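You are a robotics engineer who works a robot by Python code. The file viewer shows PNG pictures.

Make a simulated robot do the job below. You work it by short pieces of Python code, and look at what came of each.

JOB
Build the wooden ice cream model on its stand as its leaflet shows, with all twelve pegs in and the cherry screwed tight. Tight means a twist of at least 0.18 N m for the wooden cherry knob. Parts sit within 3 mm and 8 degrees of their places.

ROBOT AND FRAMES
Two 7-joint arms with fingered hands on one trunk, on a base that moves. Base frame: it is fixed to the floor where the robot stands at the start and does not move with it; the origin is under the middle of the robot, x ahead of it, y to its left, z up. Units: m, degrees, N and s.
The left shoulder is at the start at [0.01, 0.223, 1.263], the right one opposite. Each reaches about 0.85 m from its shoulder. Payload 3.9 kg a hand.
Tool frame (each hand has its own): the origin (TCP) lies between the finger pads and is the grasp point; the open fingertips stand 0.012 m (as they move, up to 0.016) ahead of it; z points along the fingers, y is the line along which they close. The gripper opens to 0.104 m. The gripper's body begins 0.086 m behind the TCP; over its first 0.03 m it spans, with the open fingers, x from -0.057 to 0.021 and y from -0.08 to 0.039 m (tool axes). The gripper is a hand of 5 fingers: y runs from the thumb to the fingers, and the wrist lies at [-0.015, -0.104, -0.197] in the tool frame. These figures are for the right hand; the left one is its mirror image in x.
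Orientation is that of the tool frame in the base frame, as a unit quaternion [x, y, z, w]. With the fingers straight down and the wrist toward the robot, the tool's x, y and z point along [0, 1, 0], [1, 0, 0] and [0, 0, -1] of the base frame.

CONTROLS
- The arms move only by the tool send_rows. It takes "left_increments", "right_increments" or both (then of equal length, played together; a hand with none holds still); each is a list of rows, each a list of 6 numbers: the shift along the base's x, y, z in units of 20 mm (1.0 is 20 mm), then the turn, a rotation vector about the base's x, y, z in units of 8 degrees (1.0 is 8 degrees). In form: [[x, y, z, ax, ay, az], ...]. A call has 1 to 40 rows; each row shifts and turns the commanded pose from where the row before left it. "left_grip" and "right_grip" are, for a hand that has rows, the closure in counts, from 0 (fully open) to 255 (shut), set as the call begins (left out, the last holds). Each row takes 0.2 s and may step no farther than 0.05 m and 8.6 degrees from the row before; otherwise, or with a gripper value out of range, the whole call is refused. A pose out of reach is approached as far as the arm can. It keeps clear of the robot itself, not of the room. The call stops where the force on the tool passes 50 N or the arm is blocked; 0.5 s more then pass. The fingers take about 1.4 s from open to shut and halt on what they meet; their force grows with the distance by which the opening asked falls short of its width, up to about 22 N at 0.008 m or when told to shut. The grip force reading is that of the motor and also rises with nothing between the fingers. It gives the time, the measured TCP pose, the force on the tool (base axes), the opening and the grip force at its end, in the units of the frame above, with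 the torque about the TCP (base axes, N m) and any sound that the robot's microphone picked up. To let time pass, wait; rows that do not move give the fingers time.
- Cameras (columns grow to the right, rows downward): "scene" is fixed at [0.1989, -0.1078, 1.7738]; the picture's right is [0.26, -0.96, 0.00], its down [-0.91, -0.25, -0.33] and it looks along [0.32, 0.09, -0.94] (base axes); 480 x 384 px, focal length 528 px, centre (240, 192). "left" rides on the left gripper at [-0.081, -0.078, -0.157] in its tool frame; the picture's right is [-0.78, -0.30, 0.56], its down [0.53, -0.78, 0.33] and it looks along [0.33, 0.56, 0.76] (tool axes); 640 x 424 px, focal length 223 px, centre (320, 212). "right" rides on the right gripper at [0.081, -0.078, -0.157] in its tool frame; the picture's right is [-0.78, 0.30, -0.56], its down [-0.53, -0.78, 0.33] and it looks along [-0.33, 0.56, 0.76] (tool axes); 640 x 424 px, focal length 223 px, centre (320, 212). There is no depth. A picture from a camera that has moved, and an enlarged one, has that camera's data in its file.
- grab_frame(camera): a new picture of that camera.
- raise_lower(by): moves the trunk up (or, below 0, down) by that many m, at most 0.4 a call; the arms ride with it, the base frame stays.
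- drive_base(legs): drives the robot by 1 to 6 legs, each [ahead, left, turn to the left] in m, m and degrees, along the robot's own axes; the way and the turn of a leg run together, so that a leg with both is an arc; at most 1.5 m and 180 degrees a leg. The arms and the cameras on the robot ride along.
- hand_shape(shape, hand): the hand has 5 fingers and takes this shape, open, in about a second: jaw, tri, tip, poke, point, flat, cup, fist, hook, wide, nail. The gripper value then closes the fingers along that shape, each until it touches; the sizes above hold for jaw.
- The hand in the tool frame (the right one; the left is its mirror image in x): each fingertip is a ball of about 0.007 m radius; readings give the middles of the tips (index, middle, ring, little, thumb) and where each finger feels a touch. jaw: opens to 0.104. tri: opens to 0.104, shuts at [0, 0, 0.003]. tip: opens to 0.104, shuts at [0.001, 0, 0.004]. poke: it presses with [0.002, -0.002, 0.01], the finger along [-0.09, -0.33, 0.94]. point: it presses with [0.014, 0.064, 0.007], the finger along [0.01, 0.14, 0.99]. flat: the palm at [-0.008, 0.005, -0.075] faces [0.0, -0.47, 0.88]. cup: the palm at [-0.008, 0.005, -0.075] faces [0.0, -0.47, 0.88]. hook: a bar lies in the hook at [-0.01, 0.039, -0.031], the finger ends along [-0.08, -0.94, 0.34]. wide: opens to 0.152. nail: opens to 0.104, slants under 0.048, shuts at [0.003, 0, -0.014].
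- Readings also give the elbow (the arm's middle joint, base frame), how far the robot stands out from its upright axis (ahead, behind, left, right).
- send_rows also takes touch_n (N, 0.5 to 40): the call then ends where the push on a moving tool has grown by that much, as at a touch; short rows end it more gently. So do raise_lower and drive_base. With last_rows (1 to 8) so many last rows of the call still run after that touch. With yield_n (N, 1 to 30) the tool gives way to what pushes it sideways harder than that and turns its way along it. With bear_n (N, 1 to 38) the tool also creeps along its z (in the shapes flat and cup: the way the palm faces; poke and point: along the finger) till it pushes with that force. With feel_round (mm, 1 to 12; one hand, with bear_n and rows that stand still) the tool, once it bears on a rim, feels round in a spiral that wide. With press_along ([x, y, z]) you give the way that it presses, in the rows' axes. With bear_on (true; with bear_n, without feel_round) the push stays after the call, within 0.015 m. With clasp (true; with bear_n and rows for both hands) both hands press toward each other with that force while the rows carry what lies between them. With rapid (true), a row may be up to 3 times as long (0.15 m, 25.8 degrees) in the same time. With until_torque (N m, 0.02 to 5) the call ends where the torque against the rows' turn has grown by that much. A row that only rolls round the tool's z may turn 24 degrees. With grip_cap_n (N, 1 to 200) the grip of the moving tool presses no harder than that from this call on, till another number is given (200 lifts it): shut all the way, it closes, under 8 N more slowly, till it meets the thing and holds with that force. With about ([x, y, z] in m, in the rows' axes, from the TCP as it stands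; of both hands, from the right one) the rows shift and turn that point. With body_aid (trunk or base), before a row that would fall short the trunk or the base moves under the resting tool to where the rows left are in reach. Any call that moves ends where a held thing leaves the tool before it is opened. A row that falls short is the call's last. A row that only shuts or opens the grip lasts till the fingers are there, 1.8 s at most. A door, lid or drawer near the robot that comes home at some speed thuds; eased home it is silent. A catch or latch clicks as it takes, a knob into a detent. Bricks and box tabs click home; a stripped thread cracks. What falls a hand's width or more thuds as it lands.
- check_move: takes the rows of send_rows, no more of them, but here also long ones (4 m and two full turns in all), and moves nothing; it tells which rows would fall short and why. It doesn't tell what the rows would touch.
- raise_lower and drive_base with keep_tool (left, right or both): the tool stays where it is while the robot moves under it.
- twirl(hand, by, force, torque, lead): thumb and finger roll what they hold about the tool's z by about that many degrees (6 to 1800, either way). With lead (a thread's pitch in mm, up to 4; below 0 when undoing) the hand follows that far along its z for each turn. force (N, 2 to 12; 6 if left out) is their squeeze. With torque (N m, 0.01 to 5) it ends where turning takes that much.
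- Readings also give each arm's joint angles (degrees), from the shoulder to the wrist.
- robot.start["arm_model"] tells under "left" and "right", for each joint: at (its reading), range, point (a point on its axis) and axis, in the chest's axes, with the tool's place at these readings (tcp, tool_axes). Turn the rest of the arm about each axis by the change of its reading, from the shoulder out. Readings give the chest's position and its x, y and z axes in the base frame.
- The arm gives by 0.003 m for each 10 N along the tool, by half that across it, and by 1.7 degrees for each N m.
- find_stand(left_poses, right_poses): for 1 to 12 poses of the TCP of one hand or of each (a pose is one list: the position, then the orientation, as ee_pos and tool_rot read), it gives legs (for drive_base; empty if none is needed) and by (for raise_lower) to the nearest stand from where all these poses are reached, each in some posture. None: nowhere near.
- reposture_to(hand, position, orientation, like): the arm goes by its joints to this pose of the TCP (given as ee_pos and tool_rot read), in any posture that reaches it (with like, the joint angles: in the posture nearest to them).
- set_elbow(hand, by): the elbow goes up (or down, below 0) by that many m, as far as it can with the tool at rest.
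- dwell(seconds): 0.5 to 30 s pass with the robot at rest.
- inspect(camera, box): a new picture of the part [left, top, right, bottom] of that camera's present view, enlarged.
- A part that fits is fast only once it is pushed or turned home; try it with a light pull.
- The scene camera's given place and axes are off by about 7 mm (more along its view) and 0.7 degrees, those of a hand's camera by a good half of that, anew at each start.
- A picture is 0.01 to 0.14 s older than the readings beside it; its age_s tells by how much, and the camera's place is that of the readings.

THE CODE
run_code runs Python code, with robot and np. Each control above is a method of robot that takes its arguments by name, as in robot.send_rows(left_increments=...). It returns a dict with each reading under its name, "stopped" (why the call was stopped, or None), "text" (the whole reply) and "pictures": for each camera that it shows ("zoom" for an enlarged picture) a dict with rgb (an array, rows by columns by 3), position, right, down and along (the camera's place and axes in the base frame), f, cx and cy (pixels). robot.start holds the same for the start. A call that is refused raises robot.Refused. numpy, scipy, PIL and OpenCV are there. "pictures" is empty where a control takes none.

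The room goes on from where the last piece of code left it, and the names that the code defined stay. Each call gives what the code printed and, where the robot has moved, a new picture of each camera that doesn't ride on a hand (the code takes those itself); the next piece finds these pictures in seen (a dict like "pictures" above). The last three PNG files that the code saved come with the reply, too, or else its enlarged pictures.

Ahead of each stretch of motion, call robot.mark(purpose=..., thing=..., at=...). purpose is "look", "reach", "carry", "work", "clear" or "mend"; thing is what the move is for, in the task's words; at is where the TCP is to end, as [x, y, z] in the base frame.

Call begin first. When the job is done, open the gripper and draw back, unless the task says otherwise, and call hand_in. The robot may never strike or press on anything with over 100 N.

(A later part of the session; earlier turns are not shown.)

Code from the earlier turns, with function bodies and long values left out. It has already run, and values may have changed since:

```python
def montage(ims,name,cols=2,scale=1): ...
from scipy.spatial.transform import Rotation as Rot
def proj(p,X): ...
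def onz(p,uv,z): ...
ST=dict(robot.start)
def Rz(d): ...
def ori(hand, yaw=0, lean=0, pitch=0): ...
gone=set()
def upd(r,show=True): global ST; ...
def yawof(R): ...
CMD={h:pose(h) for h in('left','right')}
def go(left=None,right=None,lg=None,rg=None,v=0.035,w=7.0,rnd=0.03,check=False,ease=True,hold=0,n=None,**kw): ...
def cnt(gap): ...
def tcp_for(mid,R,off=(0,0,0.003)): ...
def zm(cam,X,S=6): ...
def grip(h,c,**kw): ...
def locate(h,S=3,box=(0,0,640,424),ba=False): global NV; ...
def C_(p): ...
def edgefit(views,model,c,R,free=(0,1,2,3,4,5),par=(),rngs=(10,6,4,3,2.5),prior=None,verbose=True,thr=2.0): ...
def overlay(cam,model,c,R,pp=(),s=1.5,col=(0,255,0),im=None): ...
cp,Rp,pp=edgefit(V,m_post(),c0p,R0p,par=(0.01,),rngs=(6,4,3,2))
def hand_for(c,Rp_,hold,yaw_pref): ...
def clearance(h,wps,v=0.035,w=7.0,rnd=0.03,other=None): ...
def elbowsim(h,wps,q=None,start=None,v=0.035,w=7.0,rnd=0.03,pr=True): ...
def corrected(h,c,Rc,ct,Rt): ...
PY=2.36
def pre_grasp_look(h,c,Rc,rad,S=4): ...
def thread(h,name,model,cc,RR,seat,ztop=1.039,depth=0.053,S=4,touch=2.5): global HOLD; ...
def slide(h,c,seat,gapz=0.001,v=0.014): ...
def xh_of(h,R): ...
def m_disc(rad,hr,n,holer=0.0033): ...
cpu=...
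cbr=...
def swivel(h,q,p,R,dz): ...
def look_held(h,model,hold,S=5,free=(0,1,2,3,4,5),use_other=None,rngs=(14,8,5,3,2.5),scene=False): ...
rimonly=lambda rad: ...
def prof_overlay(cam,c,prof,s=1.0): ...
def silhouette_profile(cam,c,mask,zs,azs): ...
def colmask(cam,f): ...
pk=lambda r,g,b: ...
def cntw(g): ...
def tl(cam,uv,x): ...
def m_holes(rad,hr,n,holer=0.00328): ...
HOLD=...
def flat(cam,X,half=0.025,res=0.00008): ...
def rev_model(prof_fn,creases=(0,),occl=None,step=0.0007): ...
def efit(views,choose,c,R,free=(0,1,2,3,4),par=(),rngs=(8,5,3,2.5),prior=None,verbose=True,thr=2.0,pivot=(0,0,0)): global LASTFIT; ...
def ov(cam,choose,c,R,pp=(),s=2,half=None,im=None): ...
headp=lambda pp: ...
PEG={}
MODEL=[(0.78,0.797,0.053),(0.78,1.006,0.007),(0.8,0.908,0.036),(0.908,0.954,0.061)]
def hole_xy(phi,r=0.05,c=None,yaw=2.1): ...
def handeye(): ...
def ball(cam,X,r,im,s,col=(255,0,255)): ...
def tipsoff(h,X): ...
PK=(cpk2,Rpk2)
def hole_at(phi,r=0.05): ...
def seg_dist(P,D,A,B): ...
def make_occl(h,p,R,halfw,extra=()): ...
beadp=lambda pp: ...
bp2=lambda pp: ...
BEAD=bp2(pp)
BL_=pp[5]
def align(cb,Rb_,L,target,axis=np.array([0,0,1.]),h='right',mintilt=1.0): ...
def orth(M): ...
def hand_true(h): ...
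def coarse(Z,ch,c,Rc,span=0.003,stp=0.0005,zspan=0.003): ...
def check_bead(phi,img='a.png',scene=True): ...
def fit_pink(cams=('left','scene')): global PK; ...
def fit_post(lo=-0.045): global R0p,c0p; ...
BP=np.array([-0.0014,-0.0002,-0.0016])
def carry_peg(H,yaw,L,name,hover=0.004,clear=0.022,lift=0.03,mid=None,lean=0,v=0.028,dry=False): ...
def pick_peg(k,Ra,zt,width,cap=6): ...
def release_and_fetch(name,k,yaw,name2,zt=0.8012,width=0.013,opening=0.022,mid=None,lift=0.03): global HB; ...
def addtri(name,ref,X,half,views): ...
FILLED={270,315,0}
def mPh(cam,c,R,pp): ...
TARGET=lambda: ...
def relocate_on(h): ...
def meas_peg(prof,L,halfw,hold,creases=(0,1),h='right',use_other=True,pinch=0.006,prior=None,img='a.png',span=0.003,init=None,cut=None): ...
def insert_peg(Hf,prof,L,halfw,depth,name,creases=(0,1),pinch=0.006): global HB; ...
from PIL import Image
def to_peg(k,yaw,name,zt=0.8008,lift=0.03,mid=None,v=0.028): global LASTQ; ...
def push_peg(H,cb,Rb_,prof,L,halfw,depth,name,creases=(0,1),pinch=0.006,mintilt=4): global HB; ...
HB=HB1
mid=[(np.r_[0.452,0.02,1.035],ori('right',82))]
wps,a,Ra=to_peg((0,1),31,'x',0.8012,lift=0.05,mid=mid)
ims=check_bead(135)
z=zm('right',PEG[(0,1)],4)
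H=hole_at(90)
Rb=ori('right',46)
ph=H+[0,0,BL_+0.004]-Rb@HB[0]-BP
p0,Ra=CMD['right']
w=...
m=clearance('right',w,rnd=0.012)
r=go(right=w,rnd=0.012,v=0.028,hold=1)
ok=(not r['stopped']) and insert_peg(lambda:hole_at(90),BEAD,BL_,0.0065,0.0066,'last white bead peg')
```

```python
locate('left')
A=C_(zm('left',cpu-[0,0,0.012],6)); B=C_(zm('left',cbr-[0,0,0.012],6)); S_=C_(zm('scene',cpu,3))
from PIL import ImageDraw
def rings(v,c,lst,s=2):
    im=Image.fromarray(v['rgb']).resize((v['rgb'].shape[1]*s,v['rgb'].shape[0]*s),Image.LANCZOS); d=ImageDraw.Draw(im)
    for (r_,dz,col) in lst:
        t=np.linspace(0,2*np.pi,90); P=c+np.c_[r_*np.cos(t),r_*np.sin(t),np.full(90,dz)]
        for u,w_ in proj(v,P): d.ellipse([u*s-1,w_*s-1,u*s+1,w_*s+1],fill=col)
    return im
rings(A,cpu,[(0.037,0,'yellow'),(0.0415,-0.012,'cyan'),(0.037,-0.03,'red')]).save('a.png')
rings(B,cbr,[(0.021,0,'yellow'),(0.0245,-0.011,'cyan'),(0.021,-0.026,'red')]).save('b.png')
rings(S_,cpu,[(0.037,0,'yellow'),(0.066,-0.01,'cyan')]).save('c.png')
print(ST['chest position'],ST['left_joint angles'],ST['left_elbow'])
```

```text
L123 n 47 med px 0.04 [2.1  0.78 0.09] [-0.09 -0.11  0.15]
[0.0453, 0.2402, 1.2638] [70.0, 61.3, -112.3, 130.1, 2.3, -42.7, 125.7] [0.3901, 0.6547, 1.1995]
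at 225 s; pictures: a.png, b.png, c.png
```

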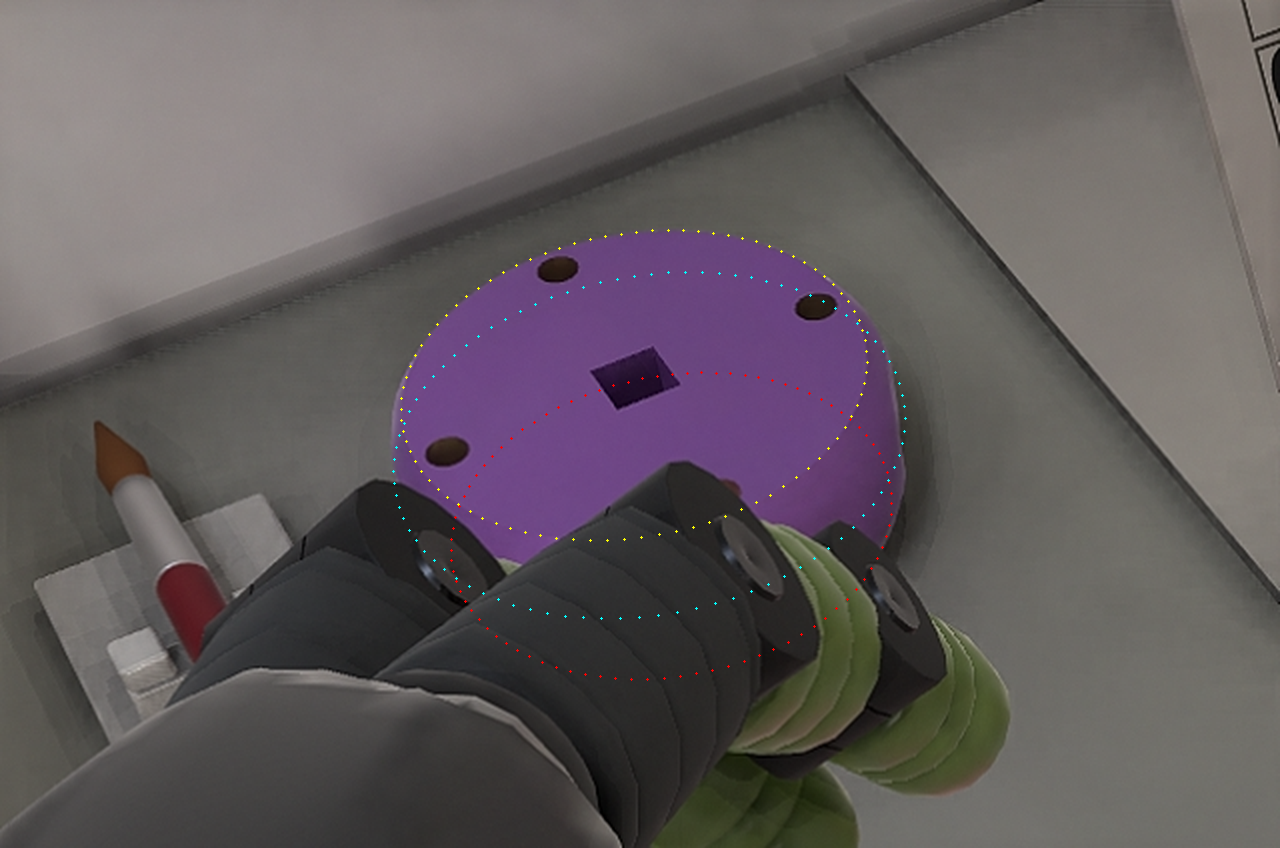

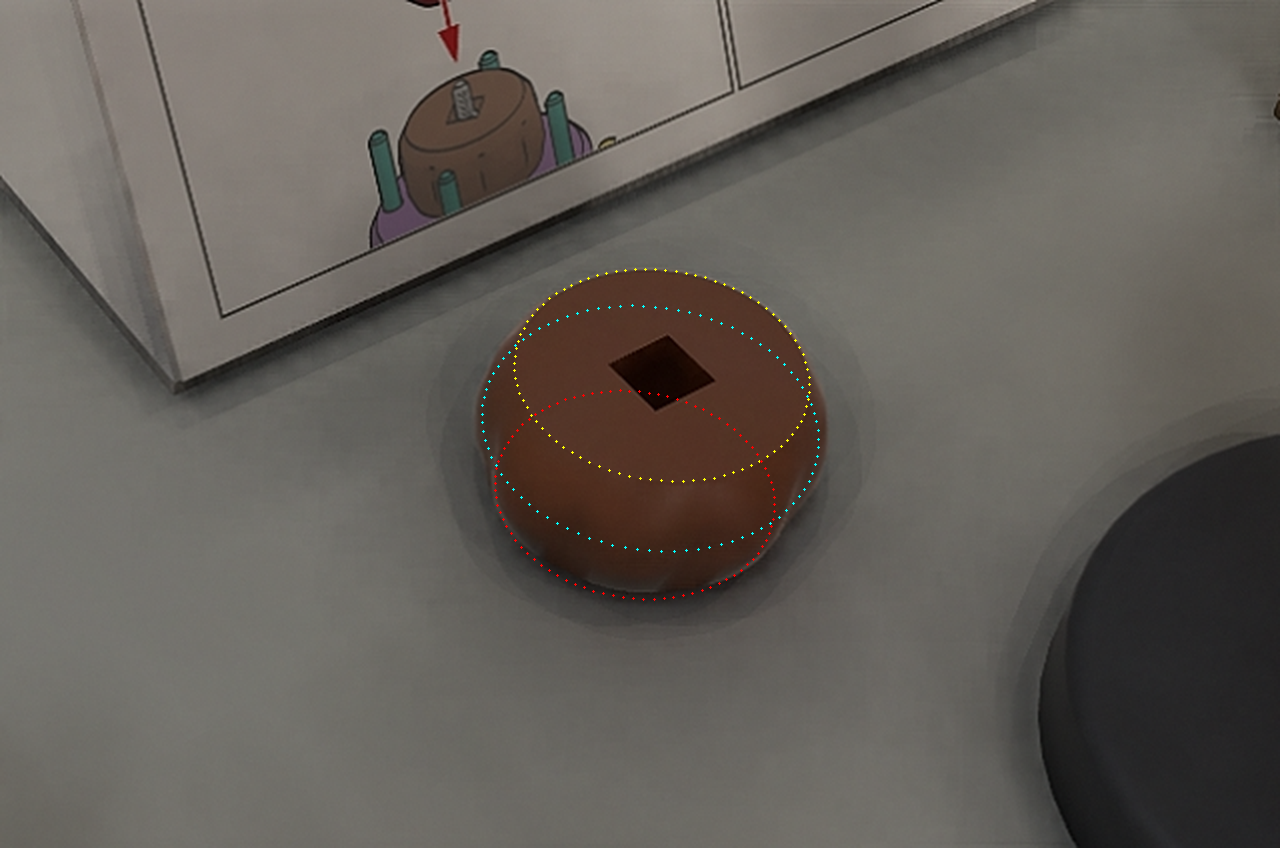

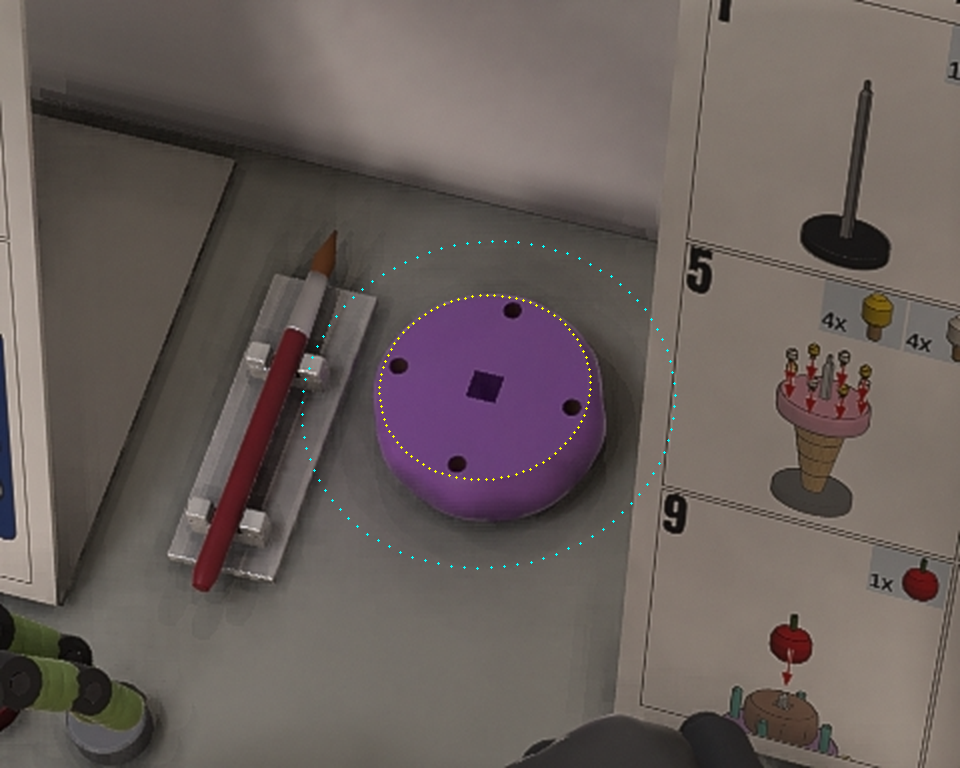

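```python
print('table far edge',onz(S_,[450/2,195/2],0.7803), onz(S_,[600/2,228/2],0.7803),'leaflet2 corner',onz(S_,[60/2,603/2],0.7803))
RaL=ori('left',23,20); aL=tcp_for(cpu-[0,0,0.012],RaL)
wl=[(np.r_[0.60,0.215,0.905],ori('left',8,26)),(aL+[-0.015,0,0.07],RaL),(aL+[0,0,0.035],RaL)]
print(clearance('left',wl+[(aL,RaL)]))
qL=elbowsim('left',wl+[(aL,RaL)])
mid=[(np.r_[0.487,0.035,1.035],ori('right',42))]
VIA=[(np.r_[0.535,-0.07,1.03],ori('right',25)),(np.r_[0.567,-0.185,0.92],ori('right',10))]
wps,a,Ra=to_peg((0,3),10,'x',0.8105,lift=0.05,mid=mid); VIA=None
clearance('right',wps+[(a,Ra)],rnd=0.012)
# carry of the purple
sv=CMD['left']; CMD['left']=(aL,RaL); RbL=ori('left',25.6,20); hv=tcp_for(np.r_[cp[:2],1.0056+0.008+0.03-0.012],RbL)
wc=[(aL+[0,0,0.04],RaL),(np.r_[0.62,0.15,0.99],RaL),(hv+[0.03,0.04,0.012],RbL),(hv,RbL),(hv-[0,0,0.073],RbL)]
clearance('left',wc,other=wps[-1]); elbowsim('left',wc,q=qL)
CMD['left']=sv
```

```text
table far edge [0.82044424 0.22960482 0.7803    ] [0.82097721 0.17174047 0.7803    ] leaflet2 corner [0.62423982 0.31174338 0.7803    ]
left {'model': (0.126, 2, 21), 'wall': (0.442, 0, 17), 'table': (0.028, 12, 21), 'leaf': (0.032, 0, 21), 'other': (0.093, 0, 10)}
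0.028
elbow y [0.651 0.639 0.621 0.602 0.58  0.555 0.527 0.496 0.465 0.447 0.435 0.431] 
end q [  68.   18. -107.   56.   34.  -47.  122.] elbow [0.455 0.431 1.14 ] max err 0.0
right {'model': (0.011, 12, 0), 'wall': (0.045, 2, 25), 'table': (0.066, 12, 27), 'leaf': (0.037, 11, 27), 'other': (0.147, 11, 0)}
elbow y [-0.187 -0.19  -0.191 -0.195 -0.202 -0.207 -0.211 -0.213 -0.214 -0.213
 -0.211 -0.207 -0.2   -0.191 -0.183 -0.18 ] 
end q [ 43.  27. -37.  55.  56. -50. -23.] elbow [ 0.175 -0.18   1.057] max err 0.0
right {'model': (0.011, 12, 0), 'wall': (0.045, 2, 25), 'table': (0.044, 12, 28), 'leaf': (0.026, 11, 28), 'other': (0.147, 11, 0)}
left {'model': (0.014, 12, 31), 'wall': (0.256, 0, 28), 'table': (0.032, 12, 0), 'leaf': (0.034, 0, 0), 'other': (0.085, 12, 29)}
elbow y [0.435 0.446 0.459 0.469 0.475 0.478 0.479 0.469 0.447 0.422 0.396 0.368
 0.339 0.318 0.31  0.309 0.308] 
end q [  81.   -3. -103.   91.   44.  -96.  148.] elbow [0.447 0.308 1.21 ] max err 0.0
at 225 s; pictures: none, as the robot has not moved
```

```python
p1,_=CMD['right']
robot.mark(purpose='clear',thing='last white bead peg',at=(p1+[0,0,0.05]).tolist())
grip('right',cnt(0.0195))
robot.mark(purpose='reach',thing='purple scoop',at=aL.tolist())
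upd(robot.hand_shape(shape='tip',hand='left'))
r=go(left=wl,right=wps,rnd=0.012,v=0.028,hold=1,lg=0)
d=pre_grasp_look('left',cpu,np.eye(3),0.0415)
print(ST['left_fingertips'])
mPu=m_disc(0.03696,0.032,4,0.0032)
V=[C_(zm('left',cpu,4)),C_(zm('scene',cpu,5))]
cpu2,Rpu2,_=edgefit(V[:1],mPu,cpu,Rz(-0.25),free=(0,1,5),rngs=(6,4,3,2))
overlay(V[0],mPu,cpu2,Rpu2).save('a.png')
Image.fromarray(robot.grab_frame(camera='left')['pictures']['left']['rgb']).resize((1280,848)).save('b.png')
Image.fromarray(zm('scene',PK[0],4)['rgb']).resize((960,768)).save('c.png')
```

```text
t 226.6 stopped: None
   left_mean force: [-0.09, 0.11, 0.12] | right_mean force: [0.1, 0.01, -0.05] | right joints allow a turn about the tool's z of: [100.0, -170.0] | stops so far: 1
right [0.4772 0.0493 0.9531] yaw 45.98 z [ 0.055  0.036 -0.998] F [-1.0, -0.5, -0.3] T [0.0, 0.02, 0.01] gap 0.0187 grip 0.0 elbow [0.1533, -0.1883, 1.0487]
[[-0.0008, 0.0171, 0.0047], [-0.0089, -0.0041, -0.0489], [-0.025, -0.007, -0.0582], [-0.0372, -0.0085, -0.0634], [-0.0001, -0.0173, 0.0032]]
t 227.5 stopped: None
   stops so far: 1
t 232.4 stopped: None
   left joints allow a turn about the tool's z of: [110.0, -60.0] | right joints allow a turn about the tool's z of: [110.0, -40.0] | stops so far: 1
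left [0.7278 0.1838 0.8377] yaw 22.7 z [ 0.132 -0.31  -0.941] F [0.7, 0.2, -0.4] T [-0.01, 0.02, 0.0] gap 0.091 grip 0.1 elbow [0.4639, 0.4503, 1.1636]
   off [-1.5 -0.5  1.6] [ 0.31  0.01 -0.3 ]
right [ 0.57   -0.2022  0.8363] yaw 10.14 z [-0.006  0.005 -1.   ] F [0.4, -0.2, 0.2] T [0.02, 0.02, 0.0] gap 0.0187 grip 0.0 elbow [0.1703, -0.189, 1.0621]
   off [-0.4 -3.1 -1.5] [0.29 0.35 0.14]
L124 n 7 med px 0.05 [1.99 1.33 0.38] [ 0.01 -0.06  0.  ]
tips mid from top centre: across 0.1 along -2.1 z 23.2 bias [-2.1 -0.4  1.1]
[[0.0004, 0.0594, 0.0021], [0.0094, -0.0026, -0.0474], [0.0253, -0.0074, -0.055], [0.037, -0.0076, -0.0618], [-0.0002, -0.0606, 0.0011]]
inl 105 / 156 c [0.7296 0.1834 0.8103] n [0. 0. 1.] yaw -0.58 par [] sd [0.02 0.03 0.07]
Traceback (most recent call last):
  File "code102", line 12, in <module>
    overlay(V[0],mPu,cpu2,Rpu2).save('a.png')
    ^^^^^^^^^^^^^^^^^^^^^^^^^^^^^^^^
AttributeError: 'numpy.ndarray' object has no attribute 'save'. Did you mean: 'ravel'?
at 238 s; pictures: scene, 2876_zoom.png, 2878_zoom.png, 2880_zoom.png
```

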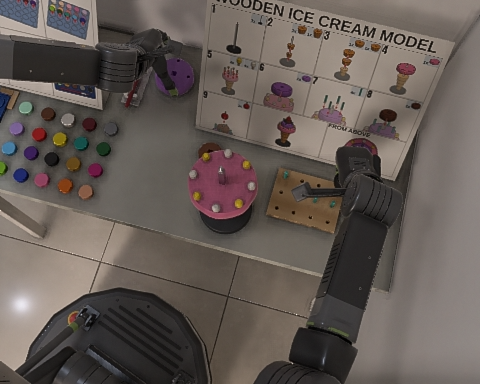

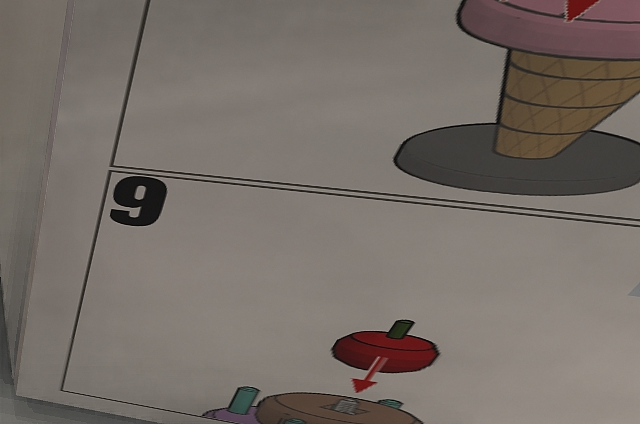

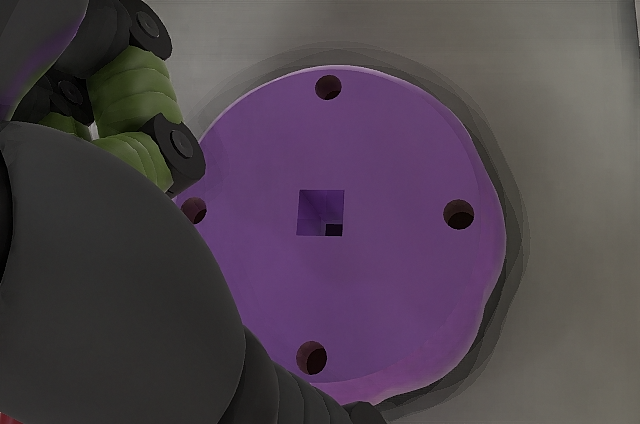

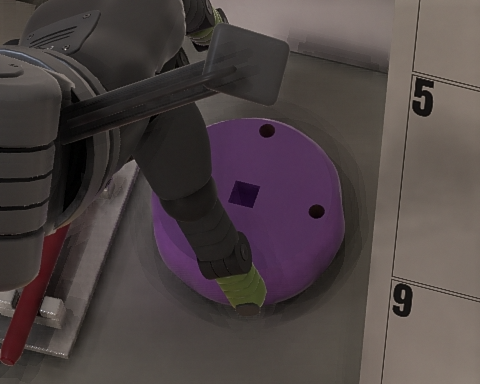

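```python
d=pre_grasp_look('left',cpu2,np.eye(3),0.0415)
p0,_=CMD['left']; tg=p0-d+[0,0,-0.012]+RaL[:,1]*0.0005
r=go(left=[(tg+[0,0,0.02],RaL),(tg,RaL)],v=0.012,rnd=0.003,hold=1,touch_n=4)
d=pre_grasp_look('left',cpu2,np.eye(3),0.0415)
print(ST['left_fingertips'],ST.get('left_touch'))
Image.fromarray(zm('left',cpu,2.2)['rgb']).resize((1280,848)).save('a.png')
Image.fromarray(zm('scene',PK[0],4)['rgb']).resize((960,768)).save('c.png')
```

```text
L125 n 7 med px 0.05 [1.65 1.09 0.35] [ 0.04 -0.09 -0.02]
tips mid from top centre: across 0.1 along -2.0 z 23.2 bias [-2.1 -0.4  1.2]
t 247.9 stopped: None
   left joints allow a turn about the tool's z of: [90.0, -40.0] | stops so far: 1
left [0.7304 0.1851 0.8022] yaw 22.7 z [ 0.132 -0.31  -0.941] F [0.2, 0.0, -0.3] T [0.04, 0.01, 0.0] gap 0.091 grip 0.1 elbow [0.4578, 0.434, 1.1415]
   off [-1.3 -0.1  1.3] [ 0.31  0.01 -0.3 ]
L126 n 4 med px 0.06 [0.71 1.05 0.12] [0.01 0.08 0.03]
tips mid from top centre: across 0.3 along 1.0 z -12.0 bias [-1.8  0.1  1.2]
[[0.0004, 0.0594, 0.0021], [0.0094, -0.0026, -0.0474], [0.0253, -0.0074, -0.055], [0.037, -0.0076, -0.0618], [-0.0002, -0.0606, 0.0011]] [[-0.0045, 0.057, -0.0036], [0.0111, 0.0581, 0.002], [0.0253, 0.054, 0.0007], None, [0.0007, -0.0606, -0.0067]]
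at 254 s; pictures: scene, a.png, c.png
```

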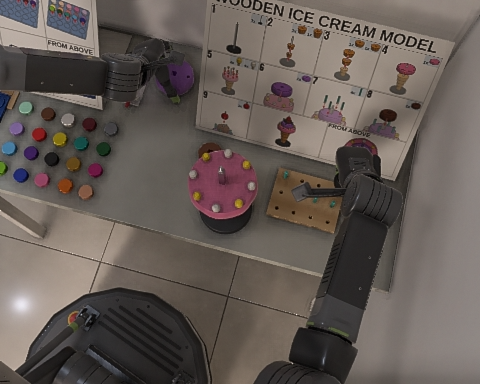

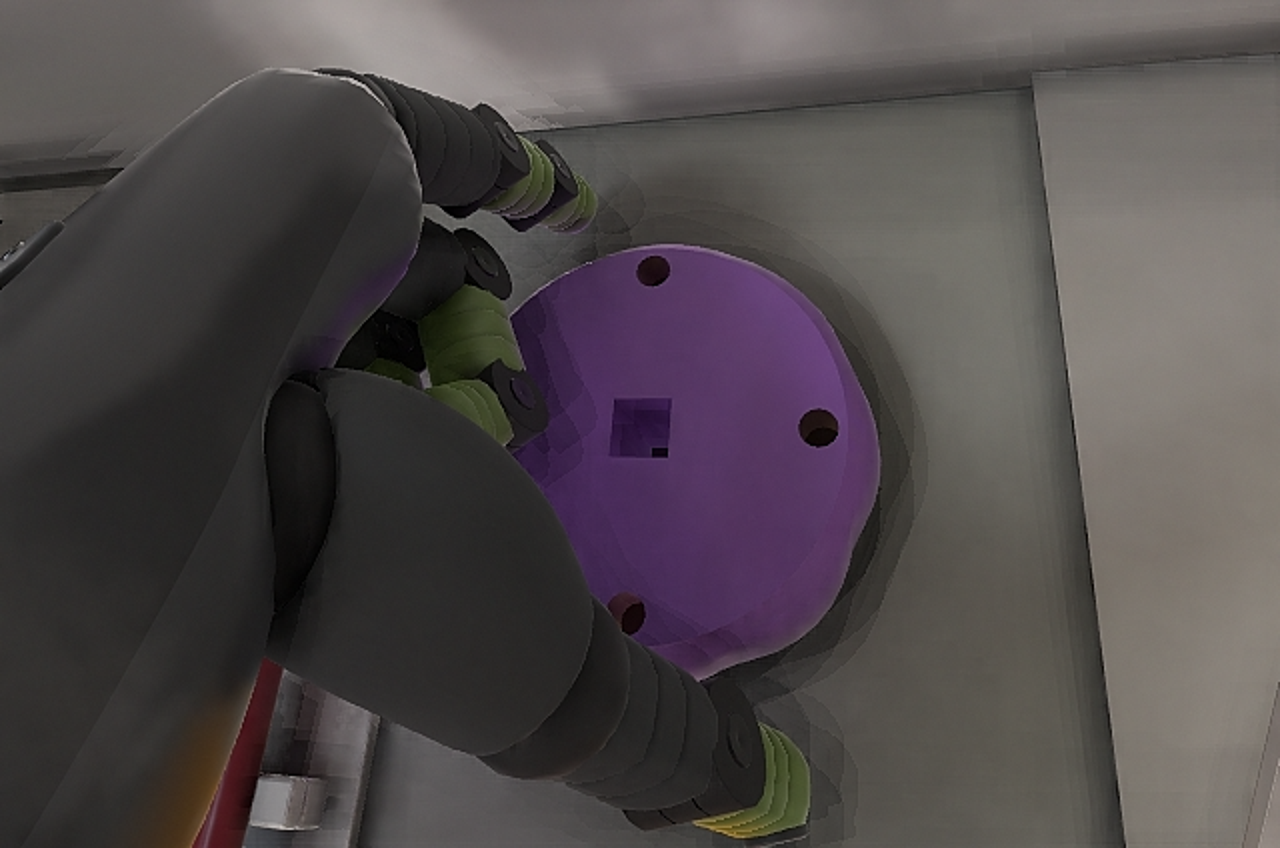

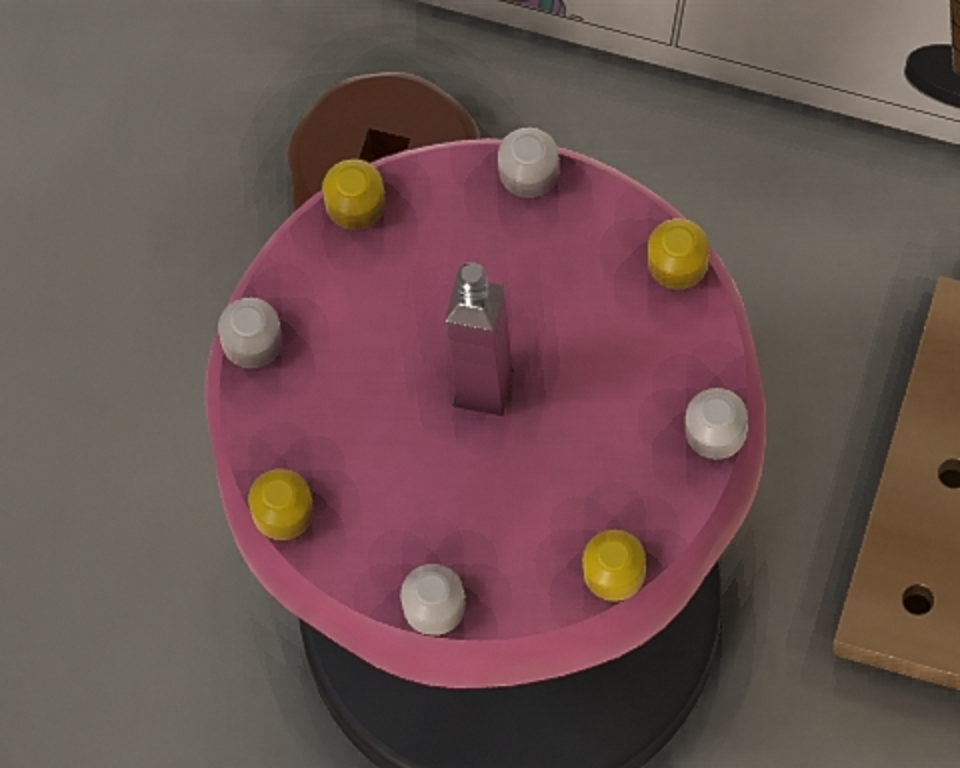

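```python
ST.pop('left_touch',None)
r=grip('left',cnt(0.073),grip_cap_n=8)
gone.add('purple')
locate('left'); pL,RL=hand_true('left')
V=[C_(zm('left',cpu,3.5))]
c2,R2,_=edgefit(V,mPu,cpu2,Rpu2,free=(0,1,5),rngs=(14,8,5,3,2))
HOLD=(RL.T@(c2-pL),RL.T@R2); print(HOLD[0]*1e3)
montage([overlay(V[0],mPu,c2,R2)],'a.png',1)
```

```text
t 257.8 stopped: None
   left_mean force: [-0.01, 0.15, 0.1] | left_touch: [[-0.0005, 0.0388, 0.0045], -, -, -, [-0.0002, -0.0422, 0.003]] | right_mean force: [-0.02, -0.07, 0.02] | left joints allow a turn about the tool's z of: [90.0, -40.0] | stops so far: 1
left [0.7303 0.185  0.8023] yaw 22.7 z [ 0.132 -0.31  -0.941] F [0.4, -1.3, 0.3] T [0.03, -0.06, -0.01] gap 0.0794 grip 8.2 elbow [0.4578, 0.434, 1.1415]
[[0.0005, 0.0441, 0.0039], [0.0088, -0.0032, -0.0516], [0.0245, -0.0065, -0.0602], [0.0356, -0.006, -0.0662], [-0.0001, -0.0478, 0.0025]]
L127 few 1
inl 88 / 156 c [0.7308 0.1846 0.8103] n [0. 0. 1.] yaw -0.28 par [] sd [0.03 0.03 0.12]
[-3.70212699 -0.34511622 -6.36332208]
at 258 s; pictures: scene, a.png
```

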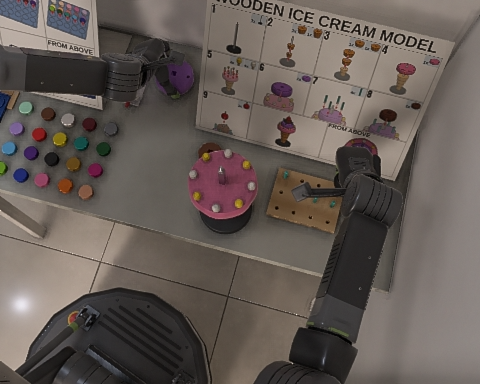

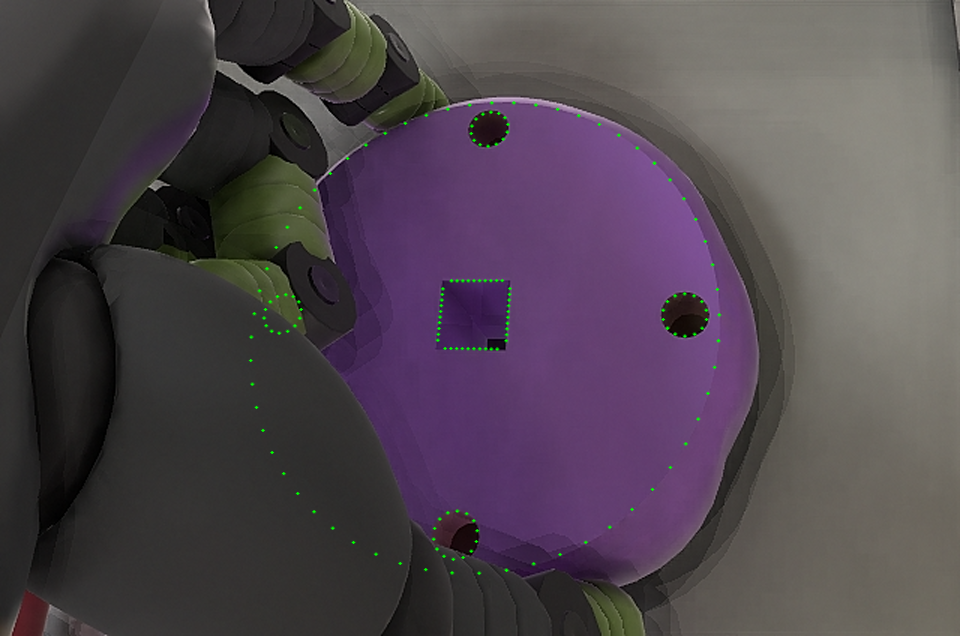

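```python
pe,Re=hand_for([cp[0],cp[1],1.0436],Rz(PY),HOLD,25); pe=pe-np.array([-0.0015,0,0.001])
p0,R0_=CMD['left']
wc=[(p0+[0,0,0.04],R0_),(np.r_[0.62,0.16,0.99],R0_),(pe+[0.035,0.045,0.014],Re),(pe,Re)]
print(yawof(Re)); m=clearance('left',wc); elbowsim('left',wc)
robot.mark(purpose='carry',thing='purple scoop',at=(pe-[0,0,0.0736]).tolist())
r=go(left=wc,v=0.028,rnd=0.02,hold=1)
cc,RR,HOLD=look_held('left',mPu,HOLD,S=3.5,scene=True)
print(cc-cp,Rot.from_matrix(RR).as_euler('xyz',degrees=True))
```

```text
25.378639439384195
left {'model': (0.043, 12, 26), 'wall': (0.256, 0, 27), 'table': (0.032, 12, 0), 'leaf': (0.033, 0, 0), 'other': (0.098, 12, 27)}
elbow y [0.435 0.447 0.461 0.472 0.48  0.485 0.487 0.477 0.454 0.428 0.401 0.372
 0.342 0.319 0.312] 
end q [  88.   -1.  -97.   95.   50. -101.  144.] elbow [0.455 0.312 1.25 ] max err 0.0001
t 262.1 stopped: None
   left_touch: [[0.0, 0.0387, 0.0043], -, -, -, [0.0007, -0.0423, 0.0033]] | left joints allow a turn about the tool's z of: [260.0, -40.0] | stops so far: 1
left [0.4801 0.0011 1.0366] yaw 25.39 z [ 0.144 -0.296 -0.944] F [1.4, -0.6, -2.1] T [0.02, -0.01, -0.01] gap 0.0778 grip 7.9 elbow [0.4545, 0.3137, 1.2522]
   off [-0.4 -0.5  1.2] [0.3  0.16 0.01]
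L128 n 65 med px 0.04 [1.96 0.66 0.78] [-0.02 -0.04 -0.03]
bias [-1.35 -0.43  1.22] [ 0.37  0.13 -0.13]
inl 164 / 312 c [ 4.7860e-01 -8.0000e-04  1.0446e+00] n [ 0.003  -0.0125  0.9999] yaw 2.86 par [] sd [0.07 0.04 0.19 0.23 0.21 0.1 ]
slip mm [-0.46 -0.96 -0.69] deg [-0.32  0.34 -0.55]
[-0.00062383 -0.00107558  0.05530775] [0.72674735 0.13842127 2.85952134]
at 262 s; pictures: scene, a.png
```

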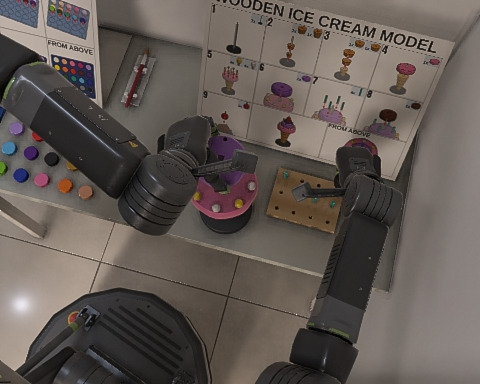

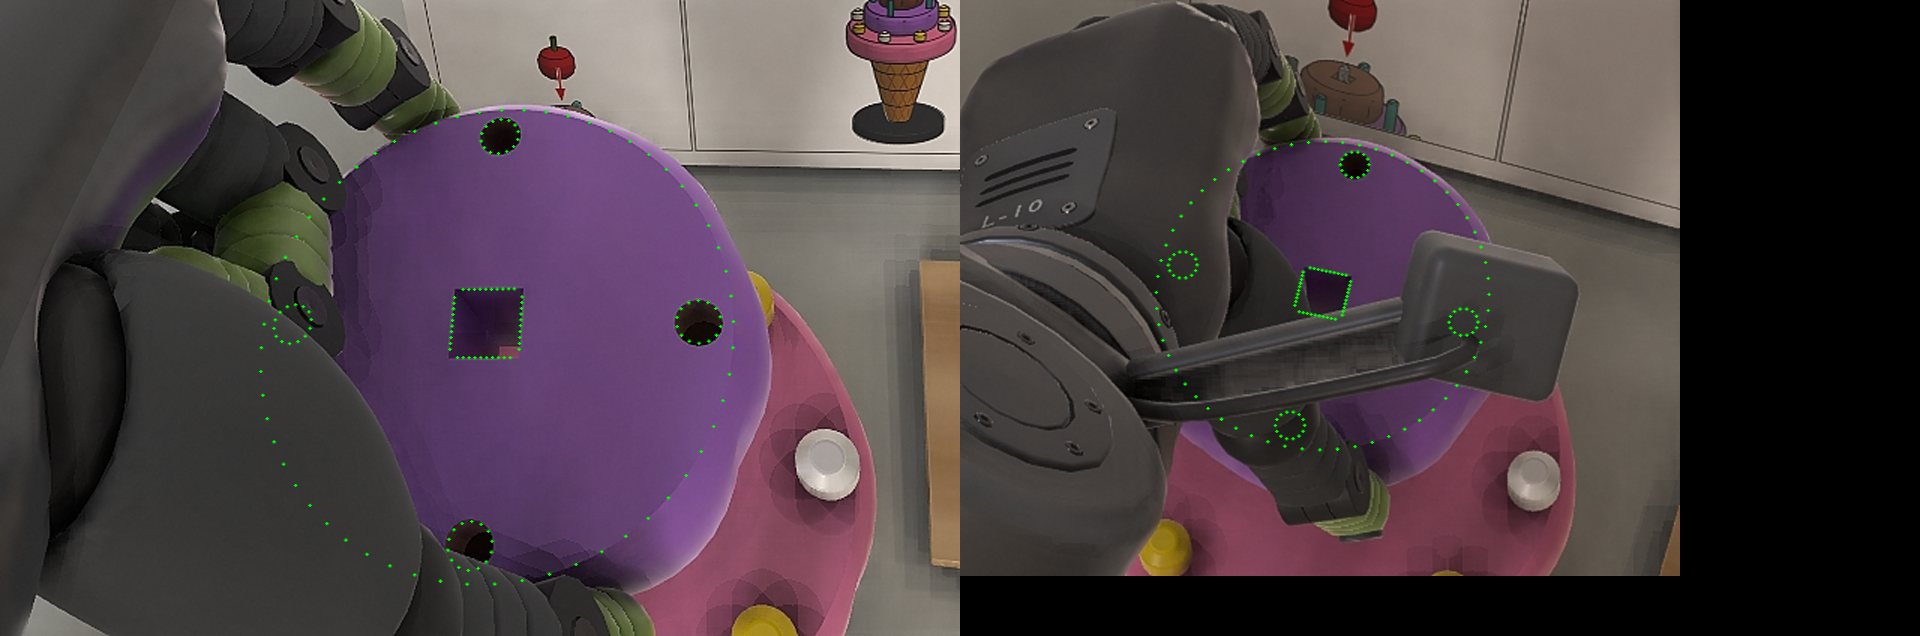

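```python
ok,c,R=thread('left','purple scoop',mPu,cc,RR,0.970,ztop=1.039,depth=0.0675,S=3.5)
print(ok,c,Rot.from_matrix(R).as_euler('xyz',degrees=True))
```

```text
t 265.5 stopped: None
   left_touch: [[-0.0003, 0.0391, 0.0036], -, -, -, [0.0005, -0.042, 0.0032]] | left joints allow a turn about the tool's z of: [340.0, -50.0] | stops so far: 1
left [0.4799 0.0029 0.9643] yaw 24.89 z [ 0.146 -0.313 -0.939] F [0.1, -0.7, -1.6] T [-0.01, 0.02, 0.04] gap 0.0779 grip 8.0 elbow [0.4492, 0.3127, 1.2126]
   off [-1.2  0.3  2.1] [0.1  0.04 0.01]
L129 n 60 med px 0.04 [0.64 0.56 0.73] [0.06 0.03 0.08]
bias [-1.81 -0.6   0.9 ] [ 0.31  0.16 -0.06]
inl 81 / 156 c [4.794e-01 4.000e-04 9.699e-01] n [-0.0207 -0.0056  0.9998] yaw 2.03 par [] sd [0.07 0.05 0.24 0.29 0.29 0.1 ]
slip mm [0.43 0.75 1.19] deg [-1.06 -0.16  0.8 ]
True [4.79439362e-01 3.91644640e-04 9.69914160e-01] [ 0.27625289 -1.19567657  2.03448888]
at 266 s; pictures: scene, a.png
```

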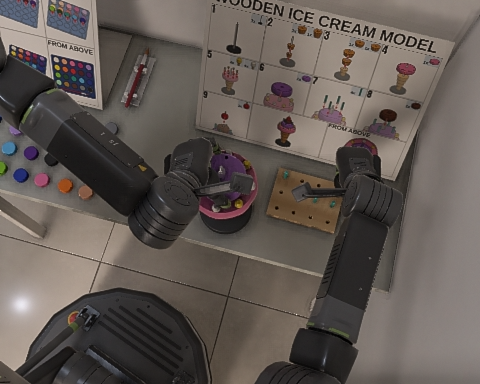

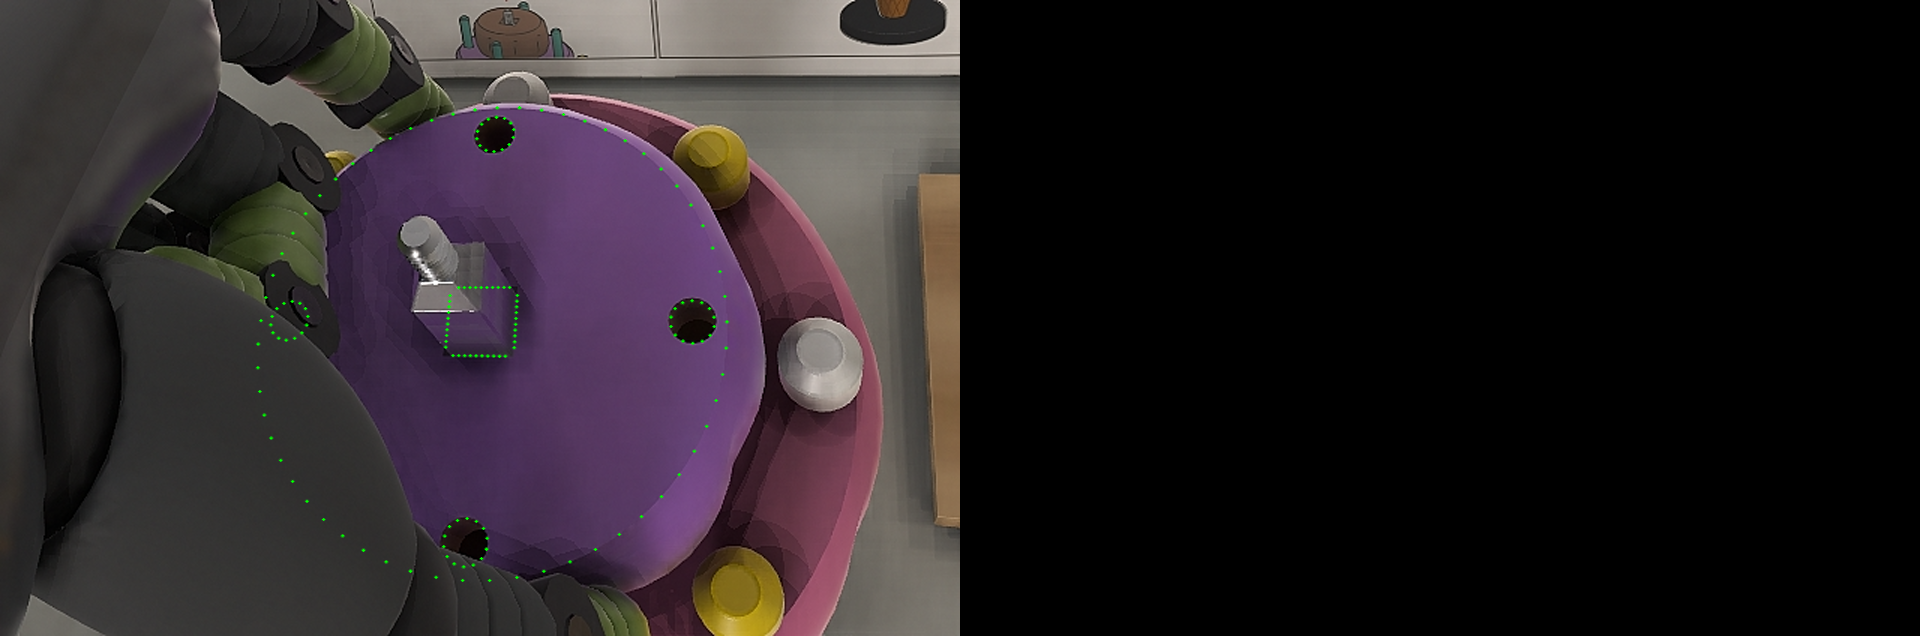

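```python
p0,R0_=CMD['left']; Rv=ori('left',-10,32); pv=np.array([0.455,0.225,0.945])
wv=[(p0+[0,0,0.035],R0_),(p0+[-0.02,0.07,0.045],R0_),(pv,Rv)]
MODEL.append((0.94,0.970,0.0425))
clearance('left',wv,rnd=0.012); elbowsim('left',wv,rnd=0.012)
robot.mark(purpose='clear',thing='purple scoop',at=pv.tolist())
grip('left',cnt(0.094))
r=go(left=wv,v=0.028,rnd=0.012,hold=1)
locate('left')
mPuh=m_holes(0.03696,0.032,4,0.0032)
V=[C_(zm('left',[cp[0],cp[1],0.97],4.5)),C_(zm('scene',[cp[0],cp[1],0.97],6))]
c_,R_,_=edgefit(V,mPuh,np.array([cp[0],cp[1],0.97]),Rz(PY),rngs=(8,5,3,2)); PU=(c_,R_)
montage([overlay(v,mPuh,c_,R_) for v in V],'a.png',2)
ims=check_bead(90); montage(ims,'b.png',2)
```

```text
left {'model': (0.003, 12, 0), 'wall': (0.259, 0, 0), 'table': (0.166, 9, 18), 'leaf': (0.188, 11, 0), 'other': (0.086, 12, 1)}
elbow y [0.312 0.315 0.336 0.36  0.396 0.44  0.488 0.538 0.586 0.619 0.629] 
end q [  84.   57. -122.  134.    6.  -51.  133.] elbow [0.415 0.629 1.234] max err 0.0001
t 267.1 stopped: None
   left_mean force: [-0.01, -0.15, -0.39] | right_mean force: [0.01, -0.08, -0.08] | left joints allow a turn about the tool's z of: [340.0, -50.0] | stops so far: 1
left [0.4798 0.0031 0.9647] yaw 24.89 z [ 0.146 -0.313 -0.939] F [0.2, -1.5, 0.8] T [-0.01, 0.04, 0.0] gap 0.0955 grip 0.0 elbow [0.4492, 0.3127, 1.2126]
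[[0.0004, 0.0528, 0.0035], [0.0091, -0.0043, -0.0478], [0.0254, -0.0073, -0.0569], [0.0369, -0.0075, -0.0639], [-0.0003, -0.0546, 0.0025]]
t 270.3 stopped: None
   left joints allow a turn about the tool's z of: [350.0, -80.0] | stops so far: 1
left [0.4543 0.2265 0.9462] yaw -10.0 z [-0.094 -0.516 -0.851] F [0.6, -0.2, -0.6] T [-0.02, 0.0, -0.01] gap 0.0953 grip 0.1 elbow [0.4144, 0.6302, 1.2334]
   off [-0.7  1.5  1.2] [ 0.39  0.14 -0.  ]
L130 n 57 med px 0.04 [1.03 0.2  0.68] [ 0.   -0.08 -0.05]
inl 201 / 232 c [4.789e-01 6.000e-04 9.698e-01] n [ 5.0e-04 -1.4e-03  1.0e+00] yaw 2.54 par [] sd [0.02 0.03 0.02 0.04 0.05 0.08]
inl [(161, 193), (147, 193)] c [0.4763 0.0507 0.9533] n [ 0.003 -0.01   1.   ] par [] sd [0.03 0.03 0.02 0.19 0.15]
phi 90 top over hole [ 0.73  0.18 13.32] tilt 0.6
at 270 s; pictures: scene, a.png, b.png
```

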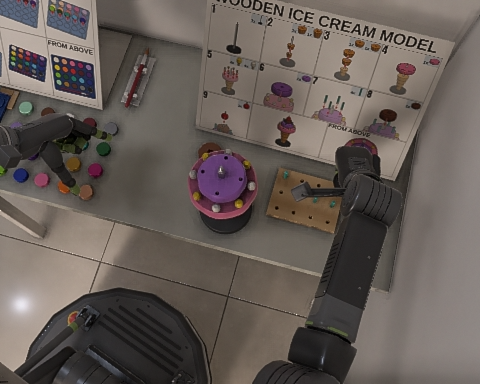

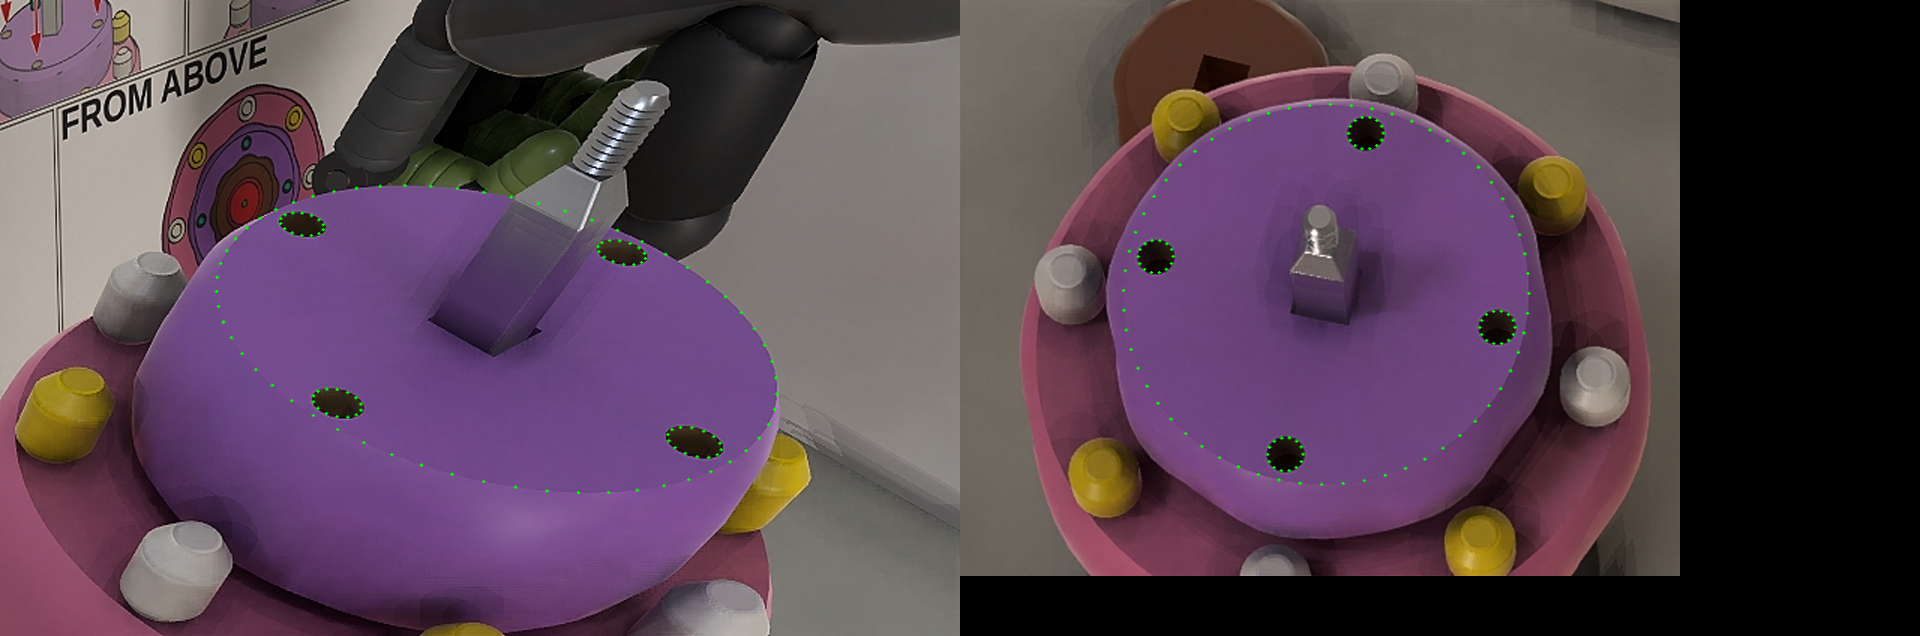

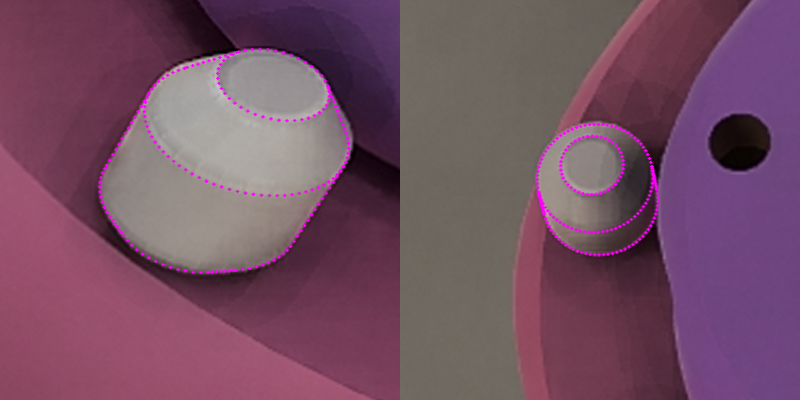

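```python
locate('right')
A=C_(zm('right',PEG[(0,3)]-[0,0,0.012],6)); B=C_(zm('right',PEG[(1,2)]-[0,0,0.012],6))
STK=[(0.0022,0),(0.003,-0.0008),(0.003,-0.025)]
ch=rev_model(lambda pp:STK,creases=(0,),occl=lambda cam,P:np.zeros(len(P),bool),step=0.0005)
montage([ov(A,ch,PEG[(0,3)],np.eye(3),(),s=2.2,half=400),ov(B,ch,PEG[(1,2)],np.eye(3),(),s=2.2,half=400)],'a.png',2)
```

```text
R131 n 31 med px 0.06 [-1.13  0.81 -0.52] [ 0.05 -0.01  0.08]
at 270 s; pictures: a.png
```

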